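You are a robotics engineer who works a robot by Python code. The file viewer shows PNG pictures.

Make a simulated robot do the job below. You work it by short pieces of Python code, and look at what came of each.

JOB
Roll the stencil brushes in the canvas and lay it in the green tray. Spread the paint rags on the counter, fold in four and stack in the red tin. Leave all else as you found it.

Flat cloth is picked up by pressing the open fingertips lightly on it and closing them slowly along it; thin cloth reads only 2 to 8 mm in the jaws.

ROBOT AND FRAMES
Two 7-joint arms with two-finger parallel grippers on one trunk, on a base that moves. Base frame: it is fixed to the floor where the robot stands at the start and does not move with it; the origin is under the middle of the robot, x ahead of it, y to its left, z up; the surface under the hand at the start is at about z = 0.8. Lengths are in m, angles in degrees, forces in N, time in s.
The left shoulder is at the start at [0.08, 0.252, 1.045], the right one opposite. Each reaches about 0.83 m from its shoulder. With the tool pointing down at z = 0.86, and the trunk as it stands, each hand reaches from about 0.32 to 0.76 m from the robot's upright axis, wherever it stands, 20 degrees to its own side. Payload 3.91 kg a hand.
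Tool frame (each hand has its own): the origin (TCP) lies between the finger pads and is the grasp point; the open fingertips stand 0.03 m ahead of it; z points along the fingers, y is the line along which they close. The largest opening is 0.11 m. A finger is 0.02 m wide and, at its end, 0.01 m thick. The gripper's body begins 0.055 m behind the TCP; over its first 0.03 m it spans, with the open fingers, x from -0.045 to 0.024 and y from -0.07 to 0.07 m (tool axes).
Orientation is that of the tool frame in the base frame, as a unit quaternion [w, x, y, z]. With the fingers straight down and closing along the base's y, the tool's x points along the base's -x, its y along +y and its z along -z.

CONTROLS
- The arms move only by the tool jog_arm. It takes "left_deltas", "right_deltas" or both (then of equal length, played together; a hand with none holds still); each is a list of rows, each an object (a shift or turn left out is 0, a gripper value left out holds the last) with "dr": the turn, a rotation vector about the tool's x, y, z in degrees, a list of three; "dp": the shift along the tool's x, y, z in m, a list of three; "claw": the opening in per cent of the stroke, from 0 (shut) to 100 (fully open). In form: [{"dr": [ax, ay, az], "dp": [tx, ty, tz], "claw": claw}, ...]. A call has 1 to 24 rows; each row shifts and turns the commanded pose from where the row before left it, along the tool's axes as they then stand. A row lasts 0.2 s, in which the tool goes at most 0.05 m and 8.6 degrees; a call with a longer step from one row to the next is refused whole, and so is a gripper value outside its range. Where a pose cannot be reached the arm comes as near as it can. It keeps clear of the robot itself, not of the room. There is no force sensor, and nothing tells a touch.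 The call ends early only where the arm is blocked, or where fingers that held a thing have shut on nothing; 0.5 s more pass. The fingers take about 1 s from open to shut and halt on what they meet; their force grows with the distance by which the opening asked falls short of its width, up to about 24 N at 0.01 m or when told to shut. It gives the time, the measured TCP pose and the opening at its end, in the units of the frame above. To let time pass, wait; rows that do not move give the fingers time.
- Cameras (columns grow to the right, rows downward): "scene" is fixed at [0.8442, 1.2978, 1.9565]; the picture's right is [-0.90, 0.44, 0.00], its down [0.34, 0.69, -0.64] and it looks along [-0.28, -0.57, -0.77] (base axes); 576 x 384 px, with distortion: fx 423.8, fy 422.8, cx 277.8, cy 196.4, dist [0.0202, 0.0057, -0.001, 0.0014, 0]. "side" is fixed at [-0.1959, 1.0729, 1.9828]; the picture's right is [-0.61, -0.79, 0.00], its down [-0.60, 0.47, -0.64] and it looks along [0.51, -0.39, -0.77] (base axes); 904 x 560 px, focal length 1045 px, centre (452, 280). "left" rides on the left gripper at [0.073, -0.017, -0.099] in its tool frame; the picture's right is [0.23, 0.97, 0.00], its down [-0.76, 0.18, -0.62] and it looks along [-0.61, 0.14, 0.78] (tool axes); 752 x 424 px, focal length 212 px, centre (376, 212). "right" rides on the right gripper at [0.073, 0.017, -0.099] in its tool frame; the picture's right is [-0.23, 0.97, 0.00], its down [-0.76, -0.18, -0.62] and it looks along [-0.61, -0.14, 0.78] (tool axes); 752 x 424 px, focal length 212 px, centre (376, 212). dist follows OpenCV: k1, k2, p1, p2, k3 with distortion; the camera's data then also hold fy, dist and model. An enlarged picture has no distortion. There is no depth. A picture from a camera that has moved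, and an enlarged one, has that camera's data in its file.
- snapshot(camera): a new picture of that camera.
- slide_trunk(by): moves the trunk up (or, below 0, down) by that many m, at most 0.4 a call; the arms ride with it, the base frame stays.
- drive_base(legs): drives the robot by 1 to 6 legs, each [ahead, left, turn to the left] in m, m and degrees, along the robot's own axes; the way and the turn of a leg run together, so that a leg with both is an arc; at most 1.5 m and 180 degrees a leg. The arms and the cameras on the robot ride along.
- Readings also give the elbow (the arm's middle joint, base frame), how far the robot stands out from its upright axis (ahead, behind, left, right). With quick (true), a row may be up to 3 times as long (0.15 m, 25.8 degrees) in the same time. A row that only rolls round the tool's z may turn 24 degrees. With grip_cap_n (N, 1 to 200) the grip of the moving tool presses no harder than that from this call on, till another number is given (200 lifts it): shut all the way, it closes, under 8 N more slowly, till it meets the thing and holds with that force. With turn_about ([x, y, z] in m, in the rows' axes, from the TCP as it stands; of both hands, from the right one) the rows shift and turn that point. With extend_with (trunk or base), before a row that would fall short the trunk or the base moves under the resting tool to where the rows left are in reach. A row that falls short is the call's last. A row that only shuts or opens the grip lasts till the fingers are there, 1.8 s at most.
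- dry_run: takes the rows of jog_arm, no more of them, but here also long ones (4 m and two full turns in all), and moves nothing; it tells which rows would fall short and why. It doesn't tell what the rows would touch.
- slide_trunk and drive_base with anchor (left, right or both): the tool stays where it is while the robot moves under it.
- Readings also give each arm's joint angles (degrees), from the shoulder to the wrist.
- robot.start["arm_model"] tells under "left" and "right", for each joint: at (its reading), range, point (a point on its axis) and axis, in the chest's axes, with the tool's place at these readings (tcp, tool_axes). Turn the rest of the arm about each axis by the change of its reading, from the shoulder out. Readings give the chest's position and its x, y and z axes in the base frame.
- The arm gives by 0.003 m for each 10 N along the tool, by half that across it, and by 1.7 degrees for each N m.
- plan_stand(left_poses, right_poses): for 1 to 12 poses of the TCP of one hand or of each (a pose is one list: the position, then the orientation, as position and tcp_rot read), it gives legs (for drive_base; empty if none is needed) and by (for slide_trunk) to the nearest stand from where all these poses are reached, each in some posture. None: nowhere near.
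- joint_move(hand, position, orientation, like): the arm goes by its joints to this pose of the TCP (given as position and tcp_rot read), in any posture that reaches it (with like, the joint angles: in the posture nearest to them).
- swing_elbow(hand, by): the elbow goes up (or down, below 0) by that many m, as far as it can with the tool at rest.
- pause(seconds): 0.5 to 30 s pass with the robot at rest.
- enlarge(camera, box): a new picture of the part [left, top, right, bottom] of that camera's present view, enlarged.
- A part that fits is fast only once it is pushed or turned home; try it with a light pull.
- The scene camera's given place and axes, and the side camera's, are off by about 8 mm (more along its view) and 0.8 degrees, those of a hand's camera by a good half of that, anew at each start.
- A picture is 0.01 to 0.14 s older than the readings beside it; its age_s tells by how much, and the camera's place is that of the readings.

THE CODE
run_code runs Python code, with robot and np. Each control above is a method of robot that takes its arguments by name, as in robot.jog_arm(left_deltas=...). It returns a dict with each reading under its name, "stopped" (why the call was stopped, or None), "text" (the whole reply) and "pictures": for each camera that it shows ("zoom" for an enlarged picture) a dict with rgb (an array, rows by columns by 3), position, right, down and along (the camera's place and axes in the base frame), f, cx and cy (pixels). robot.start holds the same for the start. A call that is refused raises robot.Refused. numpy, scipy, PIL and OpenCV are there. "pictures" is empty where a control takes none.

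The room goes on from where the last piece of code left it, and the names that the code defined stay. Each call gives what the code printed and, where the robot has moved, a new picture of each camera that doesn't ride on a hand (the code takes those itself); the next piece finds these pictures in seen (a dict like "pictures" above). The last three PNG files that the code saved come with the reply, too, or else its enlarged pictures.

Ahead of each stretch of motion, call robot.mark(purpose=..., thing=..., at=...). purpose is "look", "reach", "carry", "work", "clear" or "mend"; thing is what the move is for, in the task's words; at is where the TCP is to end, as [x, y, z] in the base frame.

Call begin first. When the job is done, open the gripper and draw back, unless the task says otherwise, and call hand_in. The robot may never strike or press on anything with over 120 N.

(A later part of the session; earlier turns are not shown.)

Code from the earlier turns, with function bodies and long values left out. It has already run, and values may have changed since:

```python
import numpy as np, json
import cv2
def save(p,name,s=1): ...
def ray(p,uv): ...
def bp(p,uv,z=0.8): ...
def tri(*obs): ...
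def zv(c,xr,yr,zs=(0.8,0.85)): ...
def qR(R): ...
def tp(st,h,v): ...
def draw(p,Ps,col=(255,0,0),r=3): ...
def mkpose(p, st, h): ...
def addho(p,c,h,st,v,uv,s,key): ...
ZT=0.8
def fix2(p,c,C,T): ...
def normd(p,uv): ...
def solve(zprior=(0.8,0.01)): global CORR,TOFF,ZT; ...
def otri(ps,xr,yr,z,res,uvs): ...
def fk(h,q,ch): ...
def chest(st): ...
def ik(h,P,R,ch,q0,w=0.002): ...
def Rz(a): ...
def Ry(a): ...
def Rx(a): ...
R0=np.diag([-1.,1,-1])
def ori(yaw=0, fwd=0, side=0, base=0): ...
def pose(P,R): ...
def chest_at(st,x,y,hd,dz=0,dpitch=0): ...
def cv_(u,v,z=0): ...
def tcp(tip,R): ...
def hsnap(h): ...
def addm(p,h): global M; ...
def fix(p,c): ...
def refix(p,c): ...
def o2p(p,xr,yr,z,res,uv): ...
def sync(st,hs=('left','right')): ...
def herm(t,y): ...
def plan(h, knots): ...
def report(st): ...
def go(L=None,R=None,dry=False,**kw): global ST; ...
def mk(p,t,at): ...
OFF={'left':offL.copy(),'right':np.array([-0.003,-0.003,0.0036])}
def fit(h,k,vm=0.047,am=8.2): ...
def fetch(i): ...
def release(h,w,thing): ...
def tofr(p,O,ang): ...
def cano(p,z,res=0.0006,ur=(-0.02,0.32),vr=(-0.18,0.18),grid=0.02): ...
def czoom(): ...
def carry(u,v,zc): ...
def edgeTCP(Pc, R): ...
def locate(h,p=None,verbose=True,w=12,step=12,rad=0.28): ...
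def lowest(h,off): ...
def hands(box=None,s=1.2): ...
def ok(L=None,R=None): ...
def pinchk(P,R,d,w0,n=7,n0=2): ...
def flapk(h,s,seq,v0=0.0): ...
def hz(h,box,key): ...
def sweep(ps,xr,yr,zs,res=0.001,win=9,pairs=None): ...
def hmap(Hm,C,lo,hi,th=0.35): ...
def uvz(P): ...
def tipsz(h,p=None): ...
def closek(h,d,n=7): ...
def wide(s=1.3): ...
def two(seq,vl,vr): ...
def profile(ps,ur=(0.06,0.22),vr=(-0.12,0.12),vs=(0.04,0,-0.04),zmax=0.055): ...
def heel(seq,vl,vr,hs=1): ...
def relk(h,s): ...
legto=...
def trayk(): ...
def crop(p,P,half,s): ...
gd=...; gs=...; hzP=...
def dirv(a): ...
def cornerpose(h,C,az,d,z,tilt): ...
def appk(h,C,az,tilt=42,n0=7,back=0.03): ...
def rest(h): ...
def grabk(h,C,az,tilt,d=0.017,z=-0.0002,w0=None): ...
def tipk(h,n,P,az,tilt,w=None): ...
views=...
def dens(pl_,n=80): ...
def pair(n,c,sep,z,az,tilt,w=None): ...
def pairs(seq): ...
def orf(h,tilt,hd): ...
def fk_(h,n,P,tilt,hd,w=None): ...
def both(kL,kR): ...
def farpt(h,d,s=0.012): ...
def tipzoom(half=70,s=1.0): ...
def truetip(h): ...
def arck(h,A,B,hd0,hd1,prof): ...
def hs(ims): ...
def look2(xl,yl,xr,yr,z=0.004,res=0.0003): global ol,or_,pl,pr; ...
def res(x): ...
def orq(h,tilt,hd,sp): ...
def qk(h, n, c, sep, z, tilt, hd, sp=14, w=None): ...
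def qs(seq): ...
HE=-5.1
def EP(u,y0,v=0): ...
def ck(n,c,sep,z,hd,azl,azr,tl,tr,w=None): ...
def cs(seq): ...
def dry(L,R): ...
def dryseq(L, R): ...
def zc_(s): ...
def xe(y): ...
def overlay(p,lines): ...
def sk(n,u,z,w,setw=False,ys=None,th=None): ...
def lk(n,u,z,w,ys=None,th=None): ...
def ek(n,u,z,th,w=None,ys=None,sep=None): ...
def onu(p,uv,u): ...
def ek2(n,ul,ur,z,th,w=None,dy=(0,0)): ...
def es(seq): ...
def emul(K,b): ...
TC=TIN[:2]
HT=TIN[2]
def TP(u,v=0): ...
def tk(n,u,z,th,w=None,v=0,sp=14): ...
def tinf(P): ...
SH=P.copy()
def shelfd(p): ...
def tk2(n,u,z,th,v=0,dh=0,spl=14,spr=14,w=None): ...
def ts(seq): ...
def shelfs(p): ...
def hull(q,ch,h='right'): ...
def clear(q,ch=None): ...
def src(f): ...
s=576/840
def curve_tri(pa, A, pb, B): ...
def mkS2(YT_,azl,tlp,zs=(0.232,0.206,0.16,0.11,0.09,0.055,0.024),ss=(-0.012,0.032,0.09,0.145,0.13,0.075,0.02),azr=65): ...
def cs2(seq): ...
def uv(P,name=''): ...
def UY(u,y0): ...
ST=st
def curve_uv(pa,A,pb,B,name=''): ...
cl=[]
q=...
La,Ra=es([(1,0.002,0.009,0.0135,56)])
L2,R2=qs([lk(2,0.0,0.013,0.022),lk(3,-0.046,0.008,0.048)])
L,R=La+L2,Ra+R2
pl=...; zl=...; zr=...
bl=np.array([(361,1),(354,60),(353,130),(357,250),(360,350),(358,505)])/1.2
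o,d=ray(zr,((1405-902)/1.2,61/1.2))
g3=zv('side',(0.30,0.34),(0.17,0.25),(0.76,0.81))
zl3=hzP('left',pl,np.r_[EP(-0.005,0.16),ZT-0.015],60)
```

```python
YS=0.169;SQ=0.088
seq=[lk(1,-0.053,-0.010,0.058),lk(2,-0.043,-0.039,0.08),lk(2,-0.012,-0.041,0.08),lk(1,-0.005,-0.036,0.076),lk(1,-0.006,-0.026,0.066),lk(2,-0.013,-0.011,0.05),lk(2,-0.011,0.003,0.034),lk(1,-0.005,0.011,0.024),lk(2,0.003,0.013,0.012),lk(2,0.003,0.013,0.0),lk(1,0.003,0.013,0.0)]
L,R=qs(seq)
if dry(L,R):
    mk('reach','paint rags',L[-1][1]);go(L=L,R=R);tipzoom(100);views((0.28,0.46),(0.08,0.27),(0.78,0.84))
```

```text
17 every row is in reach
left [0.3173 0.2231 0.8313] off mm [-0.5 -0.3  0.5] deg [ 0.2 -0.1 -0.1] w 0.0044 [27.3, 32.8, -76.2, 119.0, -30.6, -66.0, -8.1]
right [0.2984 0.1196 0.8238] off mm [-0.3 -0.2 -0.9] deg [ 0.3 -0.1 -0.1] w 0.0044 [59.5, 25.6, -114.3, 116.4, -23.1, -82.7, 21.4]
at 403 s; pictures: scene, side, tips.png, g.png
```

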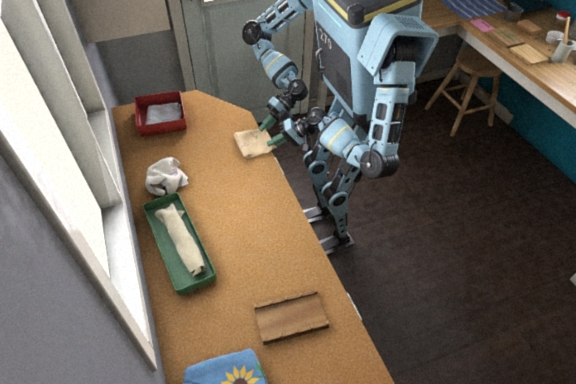

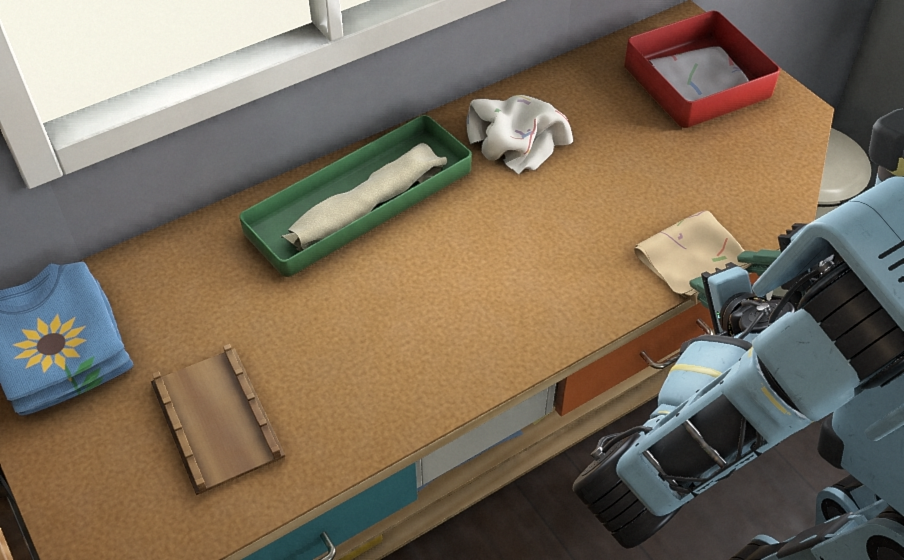

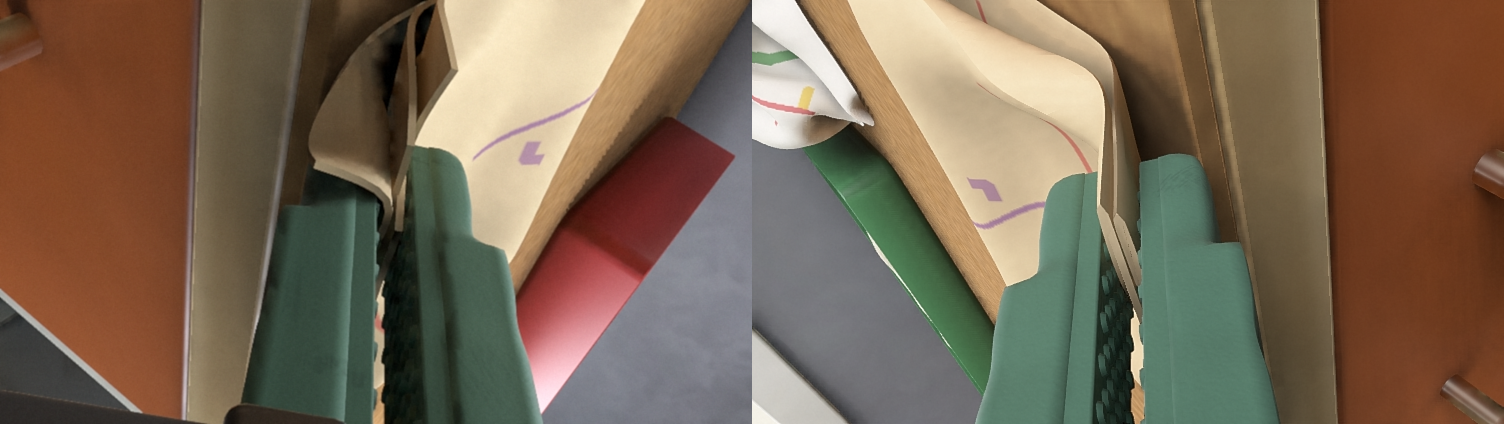

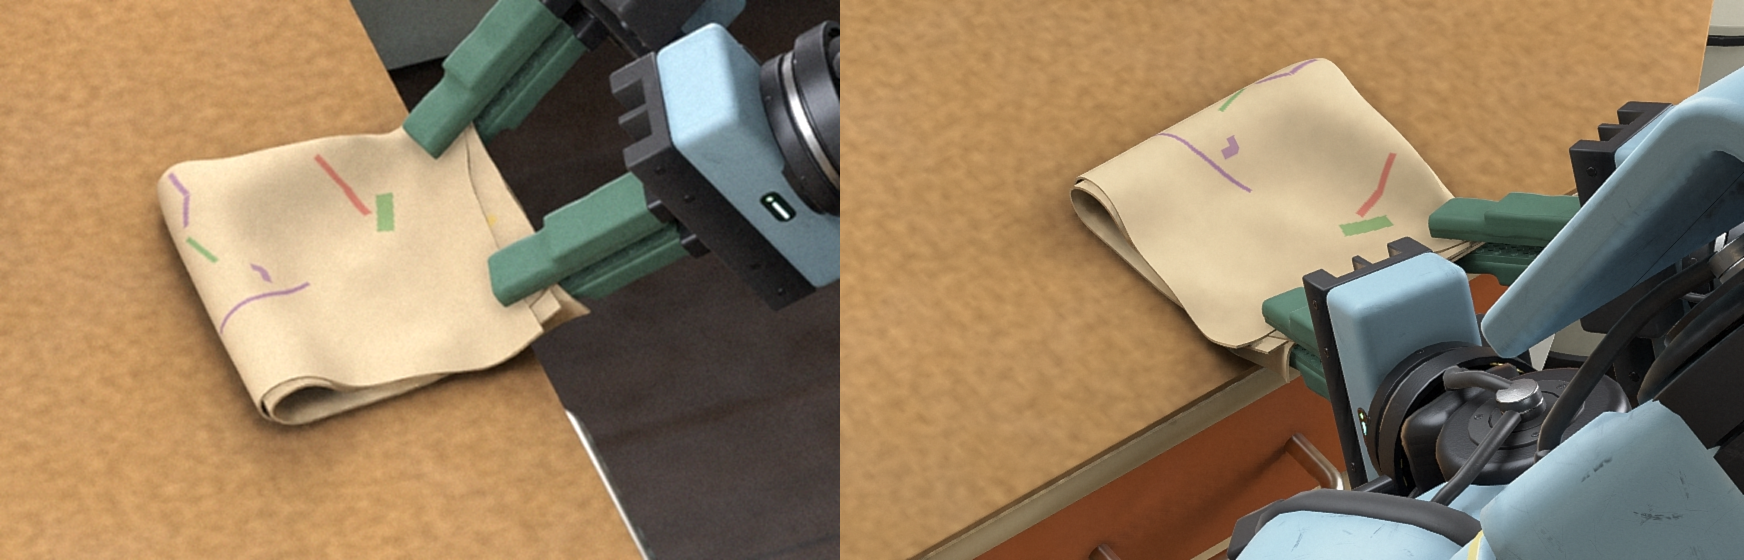

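```python
def ks(seq):
    # (n,c,z,tilt,hd,spl,spr)
    return both([qk('left',n,c,SQ,z,t,hd,a) for n,c,z,t,hd,a,b in seq],[qk('right',n,c,SQ,z,t,hd,b) for n,c,z,t,hd,a,b in seq])
L,R=ks([(2,EP(0.01,YS),0.048,54,HE,14,14),(4,EP(0.08,0.155),0.16,50,HE-2,18,8),(3,(0.48,0.10),0.20,48,HE-5,23,1)])
if dry(L,R):
    mk('carry','paint rags',tcp(np.r_[TP(-0.02),ZT+0.04],R0));go(L=L,R=R)
    print(ST['right_elbow'],clear(ST['right_joint angles']));hands();views((0.4,0.78),(-0.25,0.2),(0.8,1.0))
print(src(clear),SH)
```

```text
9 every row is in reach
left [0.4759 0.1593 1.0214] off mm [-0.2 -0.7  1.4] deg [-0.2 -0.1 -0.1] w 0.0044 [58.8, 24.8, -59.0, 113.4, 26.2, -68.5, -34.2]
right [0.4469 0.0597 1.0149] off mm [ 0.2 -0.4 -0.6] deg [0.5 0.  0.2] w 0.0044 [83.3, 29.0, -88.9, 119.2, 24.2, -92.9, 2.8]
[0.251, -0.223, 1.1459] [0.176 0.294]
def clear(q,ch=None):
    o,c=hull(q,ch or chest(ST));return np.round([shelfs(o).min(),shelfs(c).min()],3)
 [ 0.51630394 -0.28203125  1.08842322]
at 406 s; pictures: scene, side, hands.png, g.png
```

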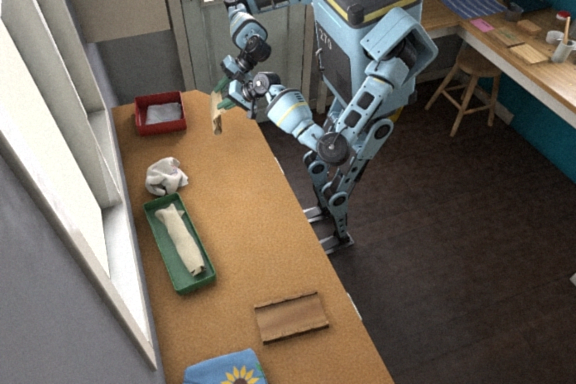

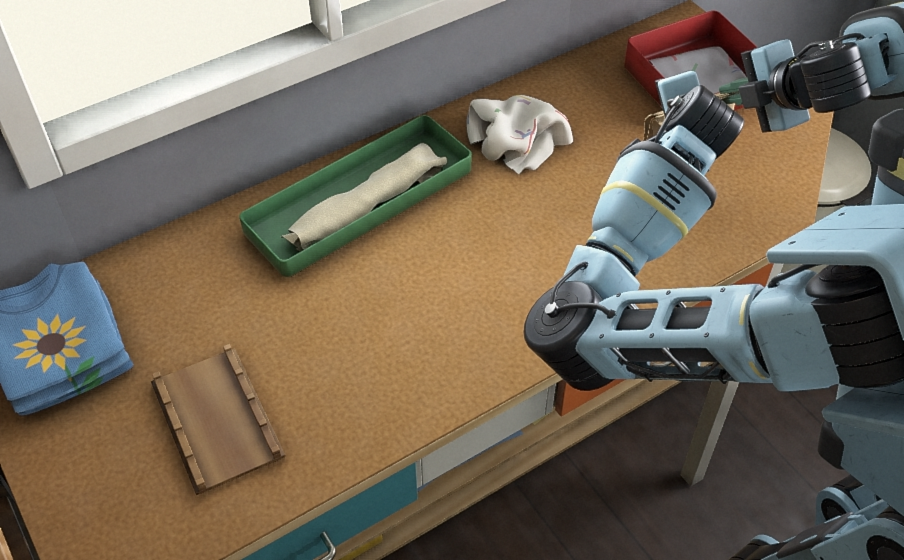

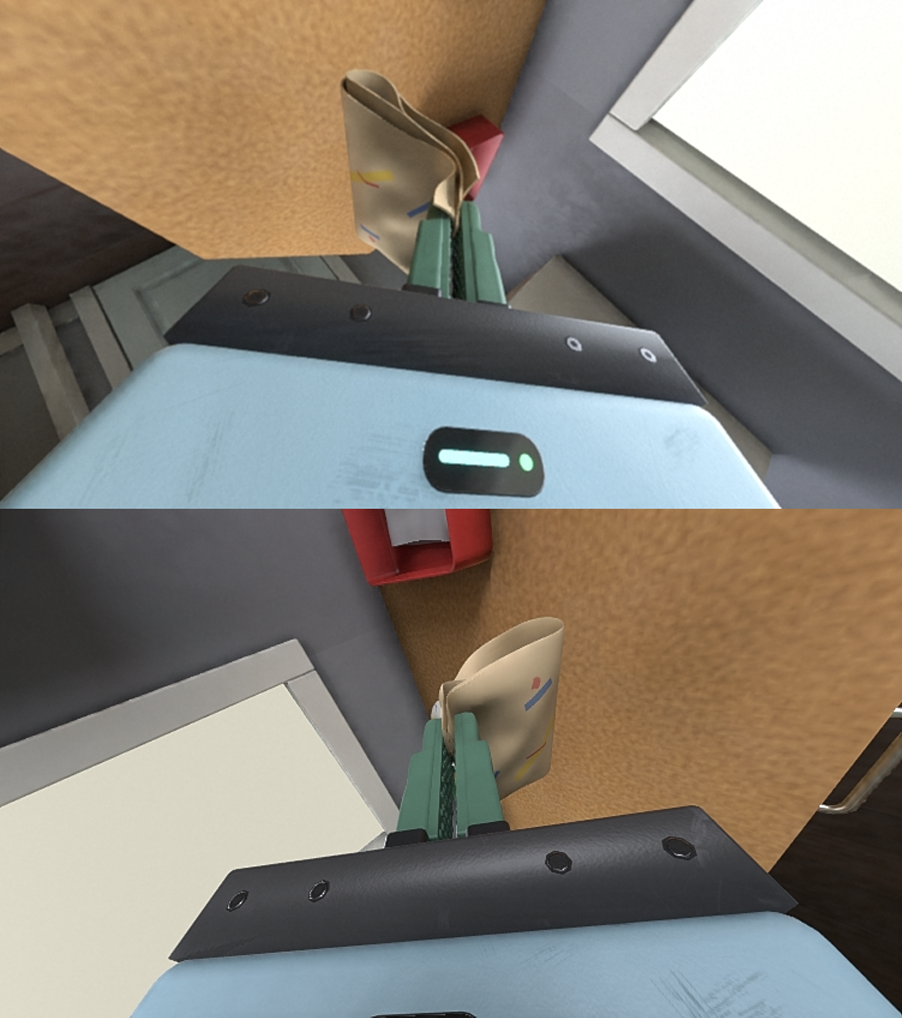

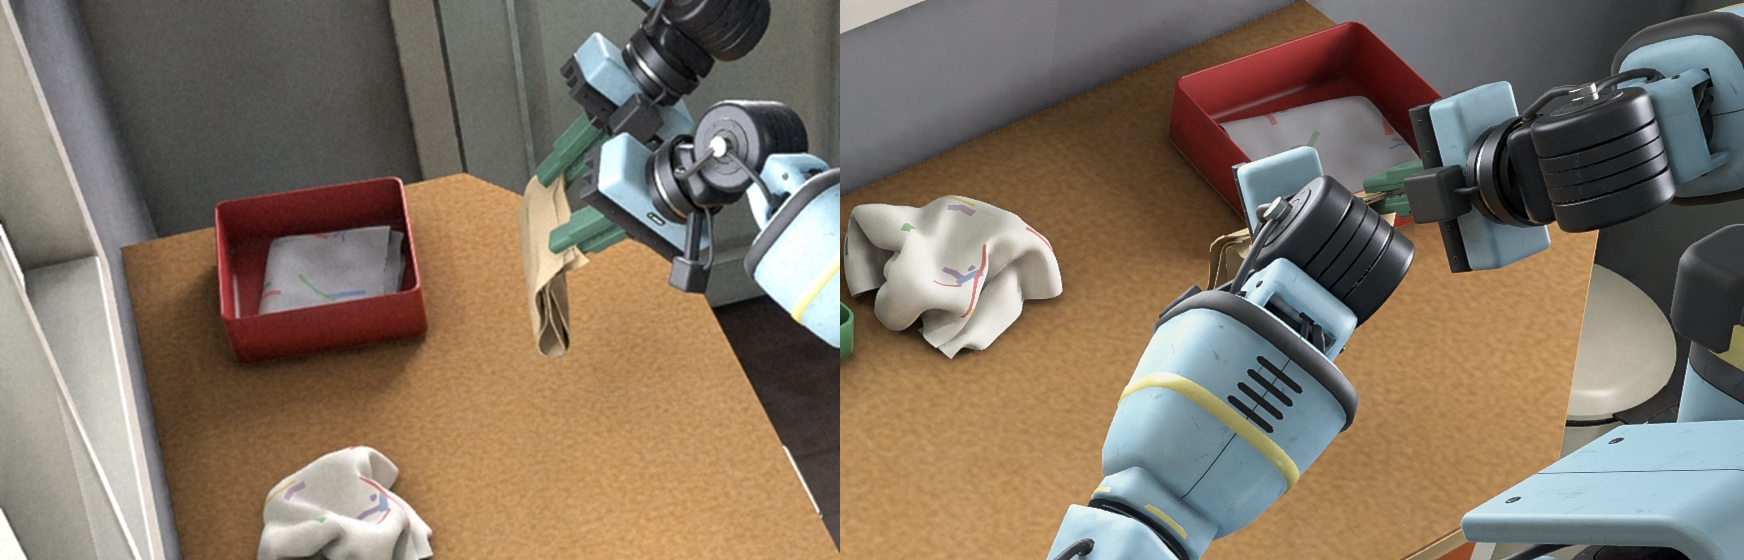

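```python
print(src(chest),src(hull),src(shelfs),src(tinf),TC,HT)
views((0.55,0.77),(-0.25,-0.03),(0.8,0.87))
pl,ol=locate('left');pr,or_=locate('right')
```

```text
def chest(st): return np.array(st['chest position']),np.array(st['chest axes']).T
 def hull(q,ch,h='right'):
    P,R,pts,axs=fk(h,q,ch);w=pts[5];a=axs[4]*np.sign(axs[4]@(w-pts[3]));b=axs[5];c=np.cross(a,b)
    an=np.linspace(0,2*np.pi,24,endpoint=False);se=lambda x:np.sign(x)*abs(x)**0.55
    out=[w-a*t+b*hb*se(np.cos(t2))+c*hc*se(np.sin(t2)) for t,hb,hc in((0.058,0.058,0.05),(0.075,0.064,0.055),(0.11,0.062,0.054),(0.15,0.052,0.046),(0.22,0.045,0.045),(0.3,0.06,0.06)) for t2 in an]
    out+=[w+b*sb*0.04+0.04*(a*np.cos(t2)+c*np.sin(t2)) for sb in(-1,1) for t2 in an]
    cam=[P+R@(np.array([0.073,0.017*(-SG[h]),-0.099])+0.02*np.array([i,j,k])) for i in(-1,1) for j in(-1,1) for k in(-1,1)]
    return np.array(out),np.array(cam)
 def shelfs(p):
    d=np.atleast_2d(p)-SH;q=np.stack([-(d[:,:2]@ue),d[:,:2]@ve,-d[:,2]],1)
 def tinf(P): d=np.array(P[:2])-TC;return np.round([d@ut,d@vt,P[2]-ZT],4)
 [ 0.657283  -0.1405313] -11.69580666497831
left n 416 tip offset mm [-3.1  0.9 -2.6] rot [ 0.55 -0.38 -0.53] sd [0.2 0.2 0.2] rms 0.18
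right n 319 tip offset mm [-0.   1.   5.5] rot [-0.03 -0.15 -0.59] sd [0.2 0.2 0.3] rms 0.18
at 407 s; pictures: g.png
```

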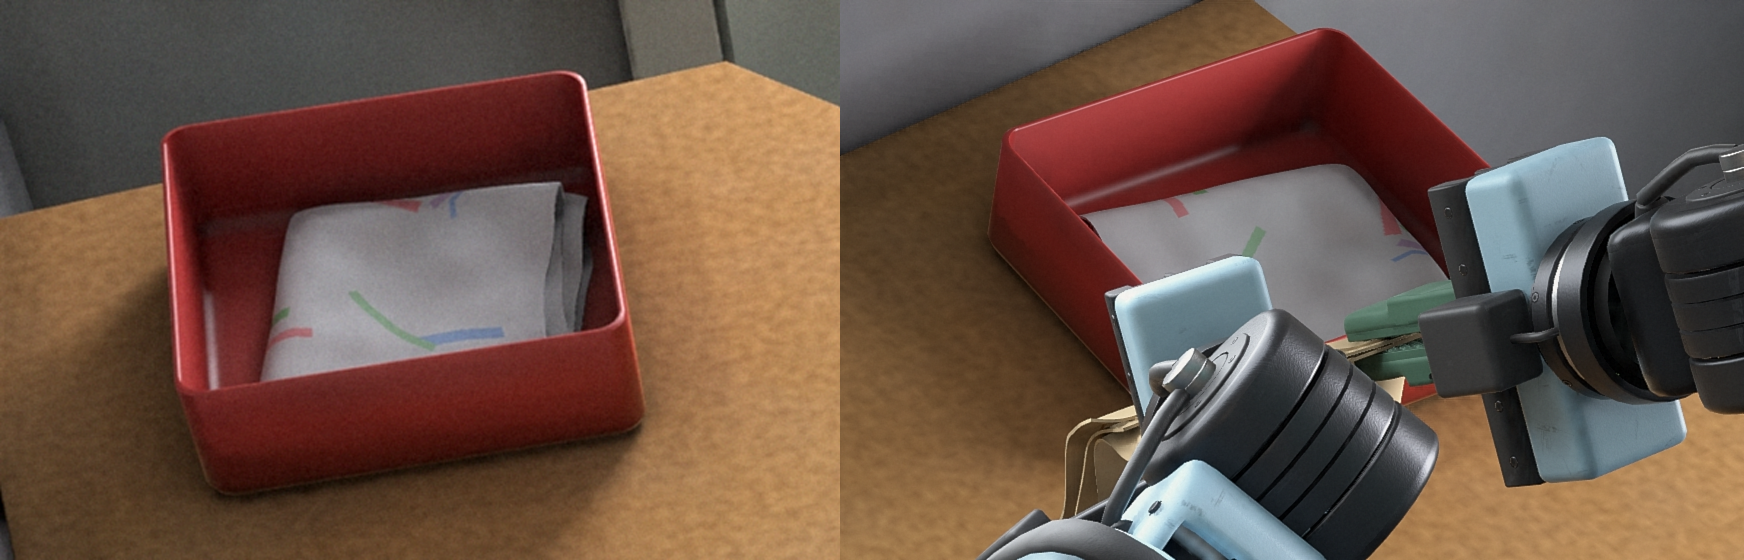

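```python
for n,px in(('FR',(163,132)),('NR',(580,68)),('NL',(627,321)),('FL',(178,391))):
    print(n,tinf(bp(gs,(px[0]*s,px[1]*s),ZT+0.06)))
for n,a,b in(('red',(283,333),(1180,210)),('green',(351,293),(1260,229)),('foldR',(297,213),(1345,165)),('red2',(415,208),(1393,230))):
    P,e=tri((gs,(a[0]*s,a[1]*s)),(gd,(b[0]-840,b[1])));print(n,tinf(P),e)
for px,z in(((560,182),0.014),((587,196),0.006),((545,335),0.012),((580,330),0.005),((262,380),0.012)): print(px,tinf(bp(gs,(px[0]*s,px[1]*s),ZT+z)))
print('foldL',tinf(bp(gd,(1082-840,214),ZT+0.014)))
def chest_at(b):
    bx,by,bh=ST['robot x, y, heading'];Rr=Rz(b[2]-bh);p,A=chest(ST)
    return Rr@(p-np.array([bx,by,0]))+np.array([b[0],b[1],0]),Rr@A
def swingq(h,q,dz,ch):
    P,R,pts,_=fk(h,q,ch);z0=pts[3][2];q=np.array(q,float)
    for i in range(300):
        p,r,pts,axs=fk(h,q,ch)
        if (pts[3][2]-z0-dz)*np.sign(dz)>=0: break
        J=np.array([np.r_[np.cross(a,p-o),a] for a,o in zip(axs,pts)]).T;n=np.linalg.svd(J)[2][-1]
        if (fk(h,q+n*0.5,ch)[2][3][2]-pts[3][2])*dz<0: n=-n
        q=ik(h,P,R,ch,q+n*1.0)[0]
    return q
TB=(0.055,0.084,-11.2);DH,SL,SR,th=-6,24,0,48
lay=[(4,-0.03,0.19,th,0.012,DH,SL,SR),(3,0.035,0.15,th,0.01,DH,SL,SR),(2,0.052,0.132,th,0.008,DH,SL,SR),(2,0.04,0.108,th-2,0.008,DH,SL,SR),(3,0.004,0.074,34,0.008,DH,SL,SR),(2,-0.022,0.047,24,0.009,DH+1,SL-2,SR+1),(2,-0.031,0.032,20,0.009,DH+1,SL-2,SR+1)]
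ch2=chest_at(TB)
for dz in(-0.001,-0.08,-0.13,-0.18):
    q=swingq('right',ST['right_joint angles'],dz,chest(ST));out=[clear(q,ch2)[0]]
    for a in lay:
        k=tk2(*a)[1];q,e,el=ik('right',k[1],k[2],ch2,q);out.append(clear(q,ch2)[0])
    print(dz,out,np.round(el,3),np.round(q))
```

```text
FR [ 0.0894 -0.0844  0.06  ]
NR [-0.0962 -0.0857  0.06  ]
NL [-0.0961  0.0975  0.06  ]
FL [0.091  0.0962 0.06  ]
red [0.052  0.0162 0.0163] [0.0018, 0.0018]
green [ 0.0215 -0.0061  0.0169] [0.0, 0.0]
foldR [ 0.0409 -0.0675  0.0183] [0.0, 0.0]
red2 [-0.0113 -0.0554  0.0211] [0.0007, 0.0007]
(560, 182) [-0.0771 -0.0665  0.014 ]
(587, 196) [-0.0878 -0.0637  0.006 ]
(545, 335) [-0.059   0.0381  0.012 ]
(580, 330) [-0.0742  0.0298  0.005 ]
(262, 380) [0.0642 0.0379 0.012 ]
foldL [0.0704 0.0586 0.014 ]
-0.001 [np.float64(0.126), np.float64(0.066), np.float64(0.031), np.float64(0.025), np.float64(0.028), np.float64(0.03), np.float64(0.03), np.float64(0.029)] [ 0.295 -0.321  1.113] [ 78.  22. -87.  72.  53. -66. -27.]
-0.08 [np.float64(0.148), np.float64(0.077), np.float64(0.041), np.float64(0.034), np.float64(0.045), np.float64(0.05), np.float64(0.048), np.float64(0.047)] [ 0.273 -0.304  1.062] [ 66.  19. -66.  72.  39. -75. -37.]
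-0.13 [np.float64(0.16), np.float64(0.087), np.float64(0.053), np.float64(0.05), np.float64(0.058), np.float64(0.061), np.float64(0.056), np.float64(0.054)] [ 0.26  -0.28   1.031] [ 58.  15. -52.  72.  30. -80. -44.]
-0.18 [np.float64(0.182), np.float64(0.101), np.float64(0.068), np.float64(0.064), np.float64(0.075), np.float64(0.077), np.float64(0.072), np.float64(0.071)] [ 0.245 -0.237  0.999] [ 51.   7. -34.  72.  15. -85. -55.]
at 407 s; pictures: none, as the robot has not moved
```

```python
mk('carry','paint rags',tcp(np.r_[TP(-0.02),ZT+0.04],R0))
st=robot.swing_elbow(hand='right',by=-0.12);ST=st;print(st['stopped'],st['right_elbow'],st['right_joint angles'],clear(st['right_joint angles'],chest_at(TB)))
if clear(st['right_joint angles'],chest_at(TB))[0]>0.08:
    st=robot.drive_base(legs=[legto(*TB)]);ST=st;sync(st);print(st['robot x, y, heading'],st['stopped'],clear(st['right_joint angles']));report(st)
    OFF['left']=np.array([-0.003,0.001,-0.0026]);OFF['right']=np.array([0.0,0.001,0.0055])
    L,R=ts([(4,-0.03,0.185,th,0.008,DH,SL,SR),(3,0.03,0.15,th,0.005,DH,SL,SR)])
    q=ST['right_joint angles'];cl=[]
    for k in R:
        q=ik('right',k[1],k[2],chest(ST),q)[0];cl.append(np.round(clear(q),3))
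    print(cl)
    if min(min(c) for c in cl)>0.035 and dry(L,R):
        go(L=L,R=R);print(clear(ST['right_joint angles']),ST['right_elbow'])
        pl,ol=locate('left');pr,or_=locate('right');hands();views((0.55,0.77),(-0.25,-0.03),(0.8,0.95))
```

```text
None [0.1979, -0.185, 1.0269] [56.3, 22.2, -60.1, 119.1, 6.8, -100.0, -23.2] [0.157 0.14 ]
[0.0556, 0.0887, -10.9] stopped in leg 1: the robot was blocked (the scanner: something stands in the base's way); the commanded pose is now the measured one [0.166 0.151]
left [0.5472 0.0106 1.0206] off mm [0. 0. 0.] deg [0. 0. 0.] w 0.0044 [58.6, 24.7, -59.1, 113.4, 25.9, -68.5, -34.1]
right [ 0.5083 -0.0845  1.0147] off mm [0. 0. 0.] deg [0. 0. 0.] w 0.0044 [56.5, 22.1, -60.4, 119.1, 6.9, -100.3, -23.0]
STOPPED stopped in leg 1: the robot was blocked (the scanner: something stands in the base's way); the commanded pose is now the measured one
[array([0.081, 0.058]), array([0.049, 0.06 ])]
7 every row is in reach
left [ 0.6884 -0.0832  0.972 ] off mm [ 0.  -0.2 -0.1] deg [-0.2 -0.   0.1] w 0.0044 [70.2, 4.5, -61.3, 61.9, 39.0, -43.3, -55.5]
right [ 0.653  -0.1774  0.9662] off mm [-0.1  0.5  0.4] deg [-0.2  0.1  0.1] w 0.0044 [62.5, 20.6, -55.8, 84.1, 11.7, -73.2, -32.9]
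[0.05 0.06] [0.262, -0.3008, 1.054]
few matches 1
right n 18 tip offset mm [0.2 1.7 6. ] rot [ 0.39  0.03 -0.41] sd [2.1 2.4 0.5] rms 0.22
at 417 s; pictures: scene, side, hands.png, g.png
```

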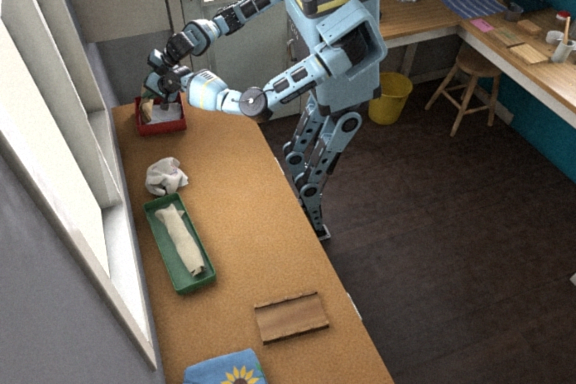

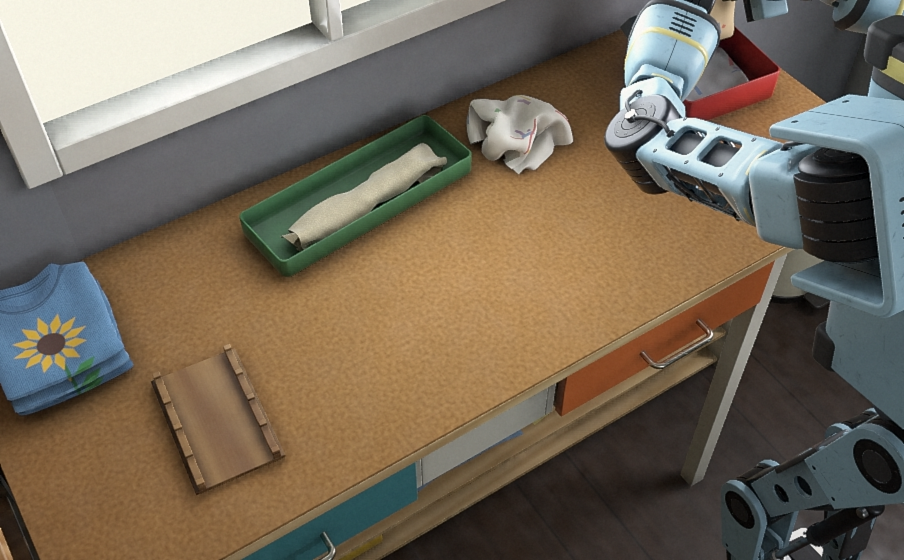

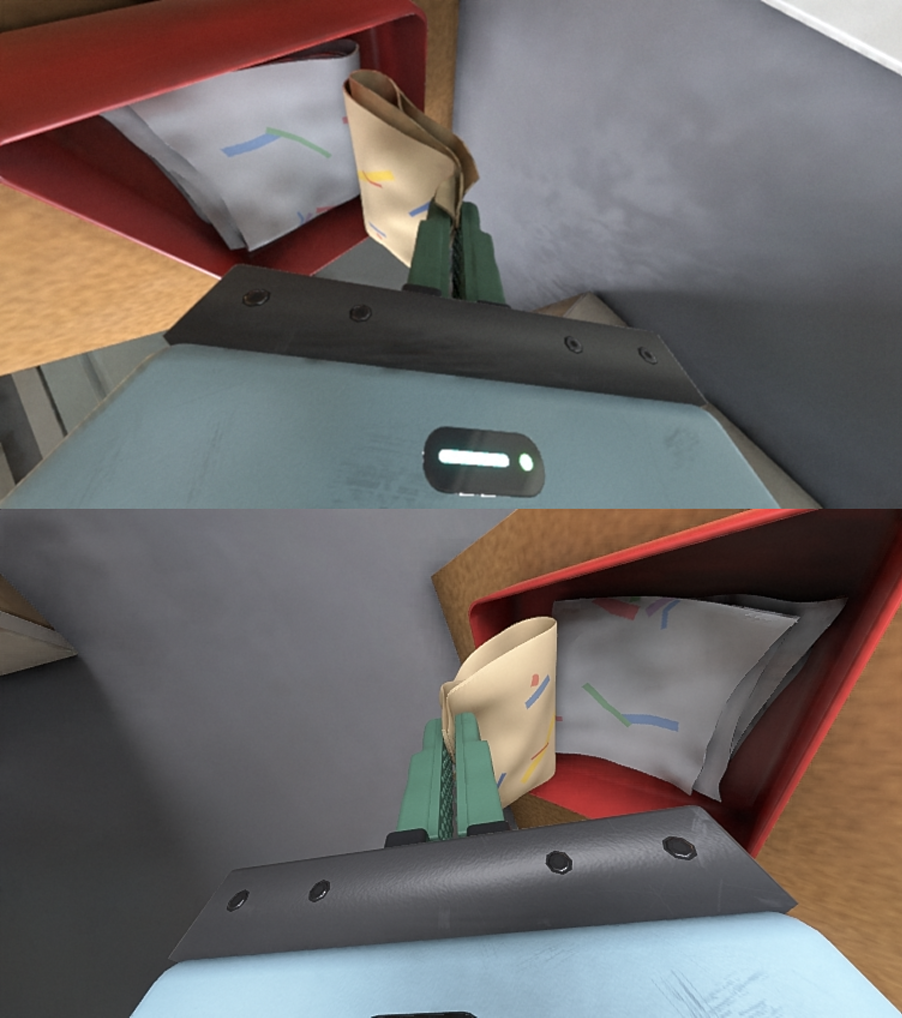

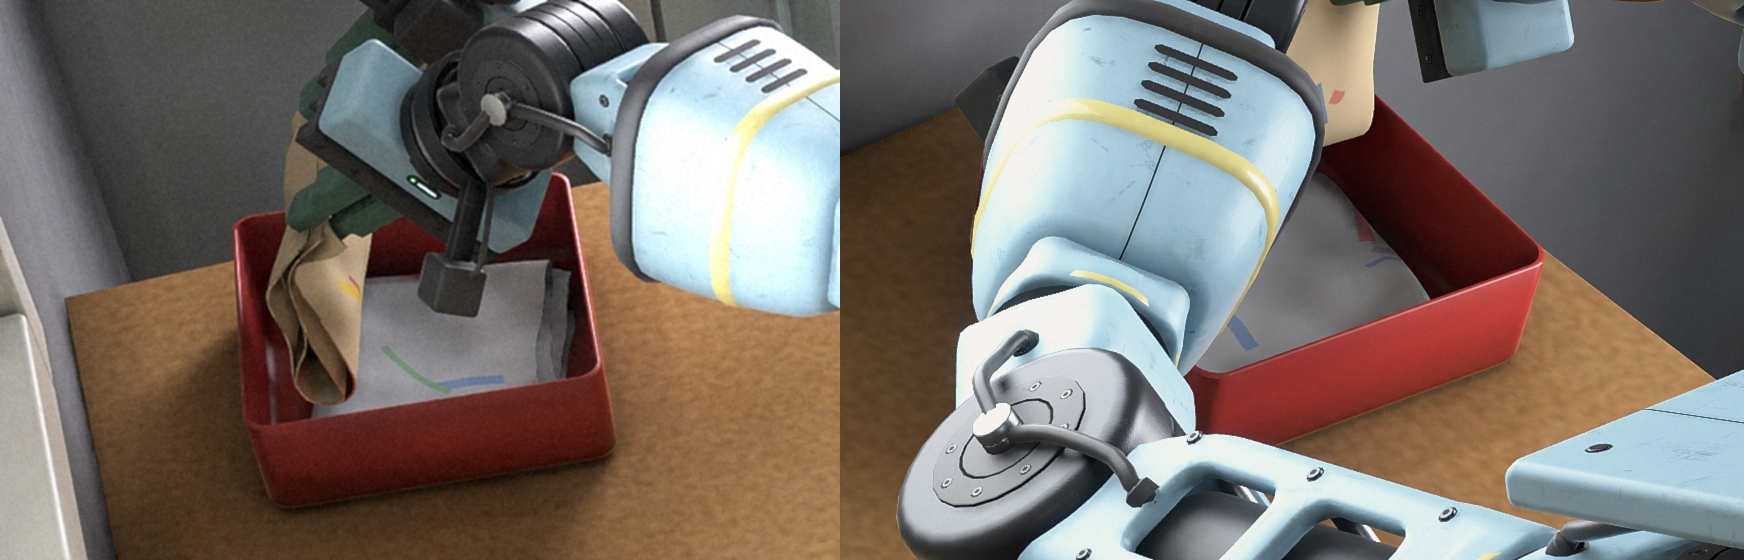

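```python
P,e=tri((gs,(335*s,402*s)),(pl,(355/1.2,70/1.2)));print('L',tinf(P),e)
P,e=tri((gd,(1368-840,131)),(pr,(550/1.2,(618-509)/1.2)));print('R',tinf(P),e)
print(tinf(truetip('left')),tinf(truetip('right')))
for n,px,z in(('g nearL',(721,801),0.005),('g nearL top',(692,795),0.012),('g nearR',(846,600),0.005),('g nearR top',(797,618),0.014)): print(n,tinf(bp(pr,(px[0]/1.2,(px[1]-509)/1.2),ZT+z)))
```

```text
L [0.0476 0.0642 0.0415] [0.0007, 0.0007]
R [ 0.0197 -0.0688  0.0582] [0.0015, 0.0015]
[0.0347 0.0485 0.15  ] [ 0.0252 -0.0384  0.1504]
g nearL [-0.0728  0.0873  0.005 ]
g nearL top [-0.0572  0.0828  0.012 ]
g nearR [-0.0874 -0.0444  0.005 ]
g nearR top [-0.0757 -0.0414  0.014 ]
at 417 s; pictures: none, as the robot has not moved
```

```python
v_=0.012
L,R=ts([(2,0.052,0.134,th,v_,DH,SL,SR),(2,0.044,0.112,th-2,v_,DH,SL,SR),(3,0.006,0.077,34,v_+0.002,DH,SL,SR),(2,-0.021,0.049,24,v_+0.003,DH+1,SL-2,SR+1),(2,-0.031,0.033,20,v_+0.003,DH+1,SL-2,SR+1)])
q=ST['right_joint angles'];cl=[]
for k in R:
    q=ik('right',k[1],k[2],chest(ST),q)[0];cl.append(np.round(clear(q),3))
print(cl)
if min(min(c) for c in cl)>0.03 and dry(L,R):
    mk('carry','paint rags',L[-1][1]);go(L=L,R=R);print(clear(ST['right_joint angles']),ST['right_elbow'])
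    hands();views((0.55,0.77),(-0.25,-0.03),(0.8,0.9))
```

```text
[array([0.047, 0.075]), array([0.055, 0.089]), array([0.062, 0.103]), array([0.057, 0.117]), array([0.056, 0.128])]
11 every row is in reach
left [ 0.6394 -0.0655  0.8627] off mm [-0.3 -0.6 -0.2] deg [ 0.1 -0.1 -0.1] w 0.0044 [68.8, -1.9, -61.4, 45.3, 55.6, -56.8, -62.2]
right [ 0.6069 -0.1604  0.8565] off mm [-0.4 -0.1 -0.4] deg [-0.1  0.1  0.2] w 0.0044 [59.8, 15.8, -53.7, 70.1, 31.6, -78.6, -44.0]
[0.057 0.129] [0.2639, -0.2751, 1.0379]
at 420 s; pictures: scene, side, hands.png, g.png
```

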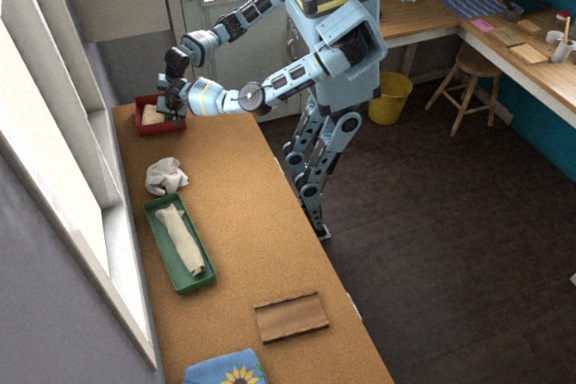

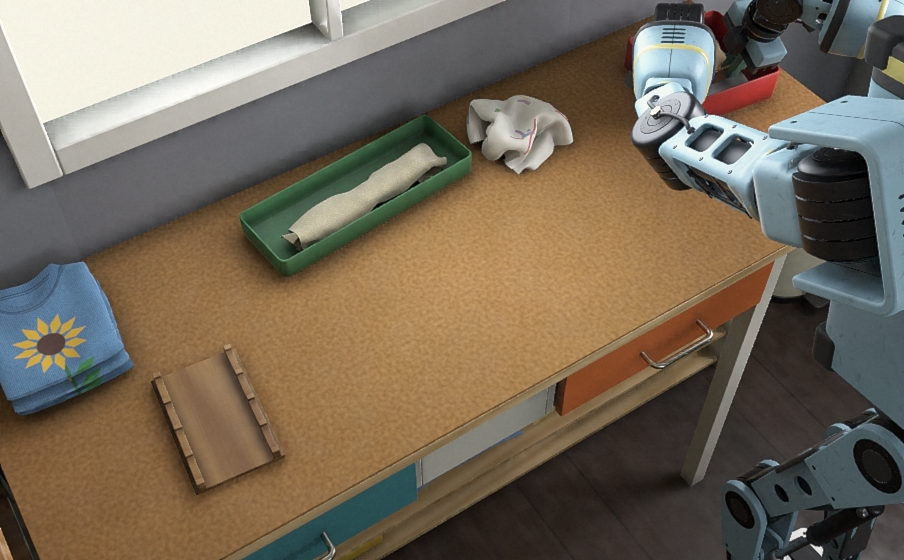

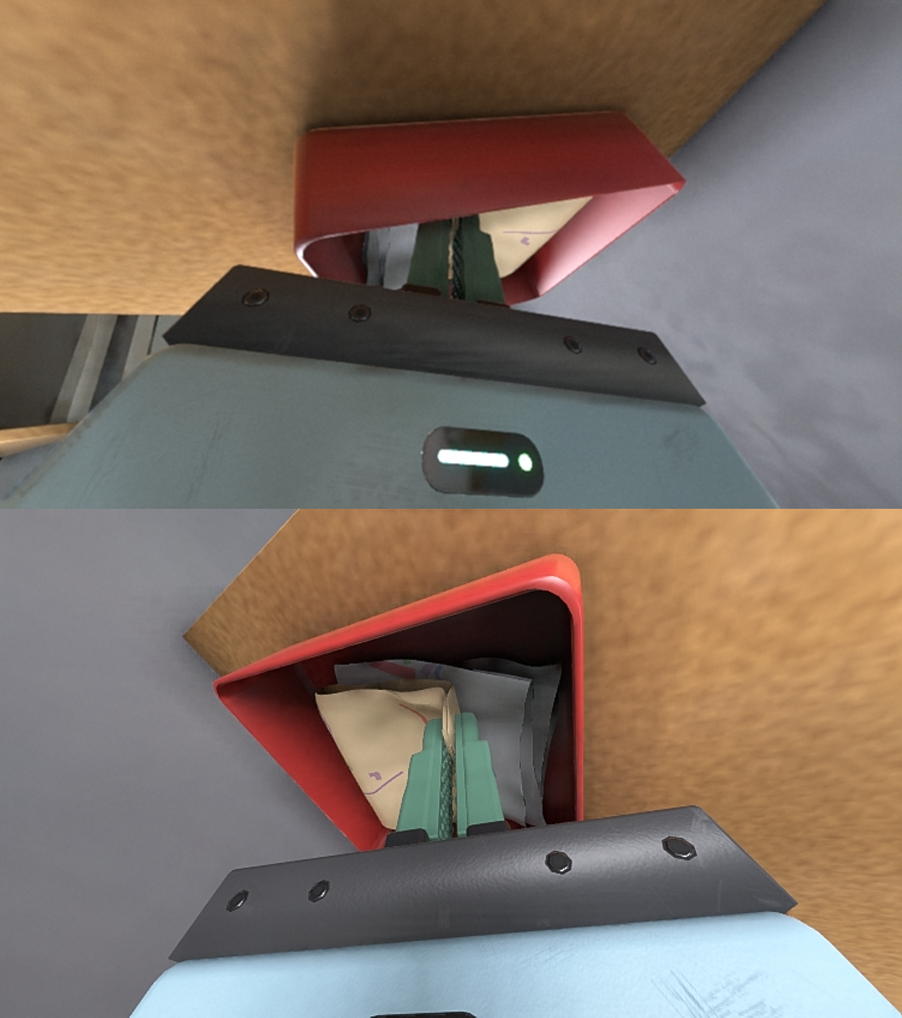

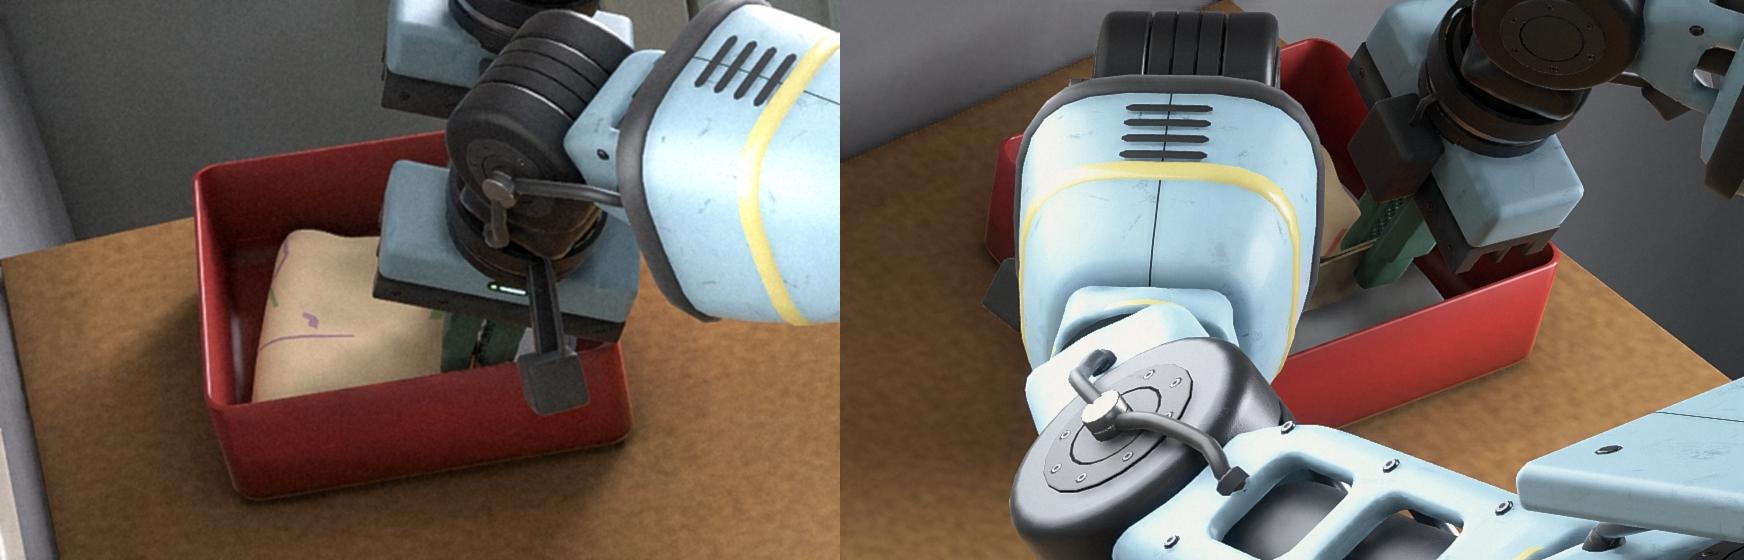

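```python
L,R=ts([(2,-0.033,0.034,20,v_+0.003,-5,22,1,0.024),(1,-0.033,0.035,20,v_+0.003,-5,22,1),(3,-0.044,0.07,20,v_+0.004,-5,22,1),(3,-0.075,0.125,24,v_+0.012,-5,22,1)])
print([clear(ik('right',k[1],k[2],chest(ST),ST['right_joint angles'])[0]) for k in R])
if dry(L,R):
    mk('clear','paint rags',L[-1][1]);go(L=L,R=R);print(clear(ST['right_joint angles']),ST['right_elbow'])
    hands();views((0.55,0.77),(-0.25,-0.03),(0.8,0.9))
```

```text
[array([0.057, 0.127]), array([0.057, 0.126]), array([0.052, 0.095]), array([0.07 , 0.073])]
9 every row is in reach
left [ 0.5965 -0.0462  0.9539] off mm [-0.2  0.5 -0.3] deg [-0.3  0.  -0.2] w 0.024 [68.7, 10.7, -62.4, 78.7, 50.5, -68.6, -44.0]
right [ 0.5632 -0.1419  0.9479] off mm [-1.   0.1 -0.2] deg [-0.1 -0.2  0.2] w 0.0235 [60.4, 22.1, -53.1, 94.4, 31.7, -93.3, -34.7]
[0.07  0.073] [0.2521, -0.3079, 1.0469]
at 422 s; pictures: scene, side, hands.png, g.png
```

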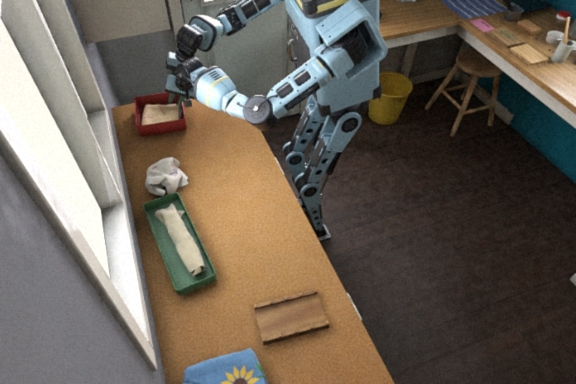

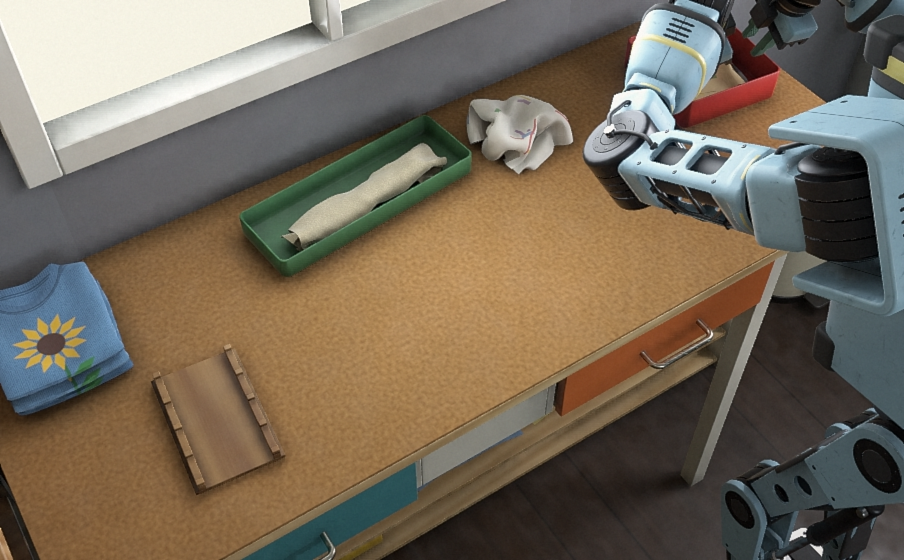

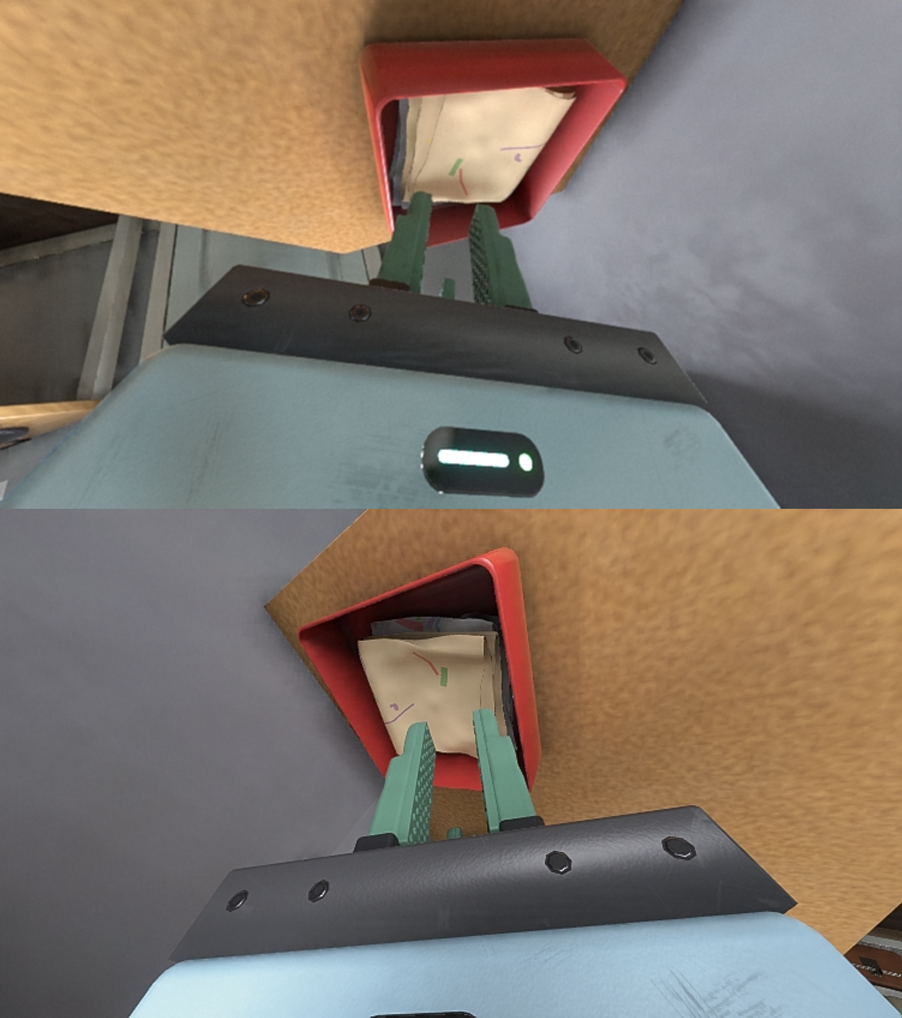

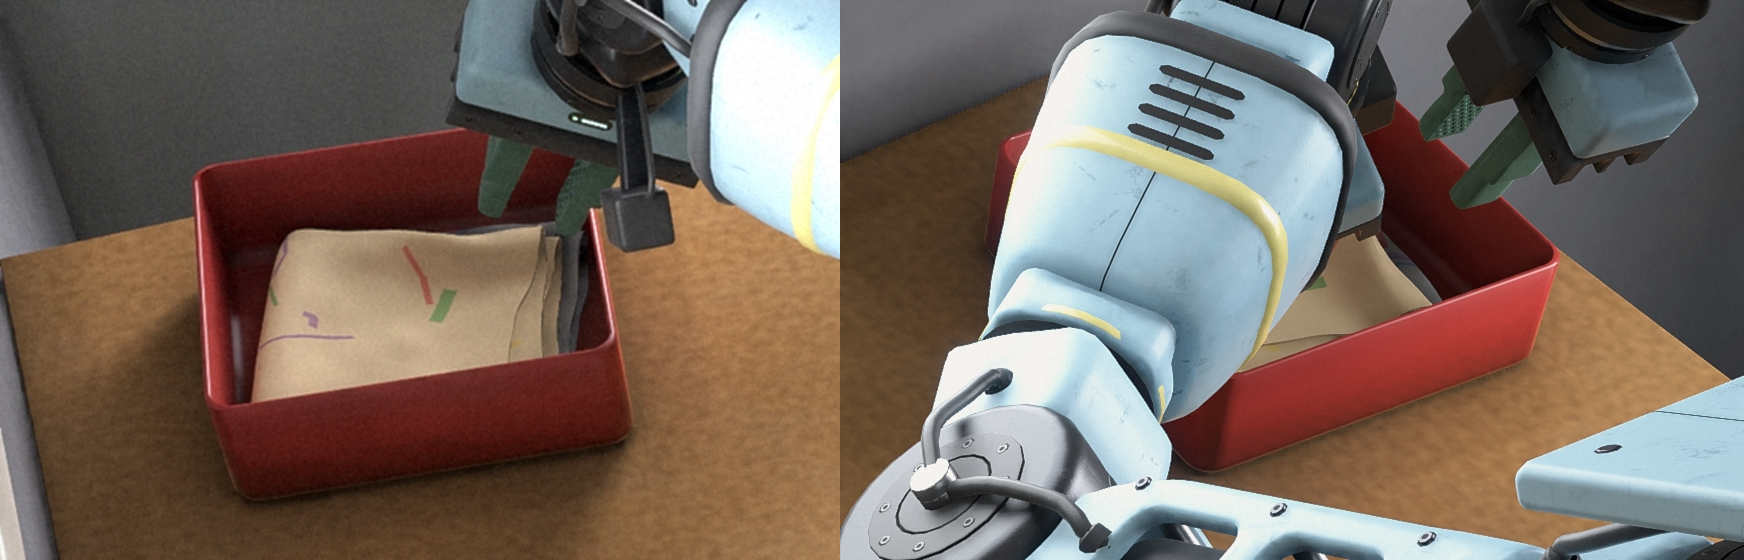

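```python
views((0.66,0.83),(0.09,0.28),(0.8,0.85))
g4=zv('side',(0.66,0.73),(0.17,0.28),(0.8,0.83));g5=zv('scene',(0.66,0.73),(0.17,0.28),(0.8,0.83))
save(np.hstack([cv2.resize(g5['rgb'],(840,560),interpolation=cv2.INTER_CUBIC),g4['rgb']]),'a')
```

```text
at 422 s; pictures: g.png, a.png
```

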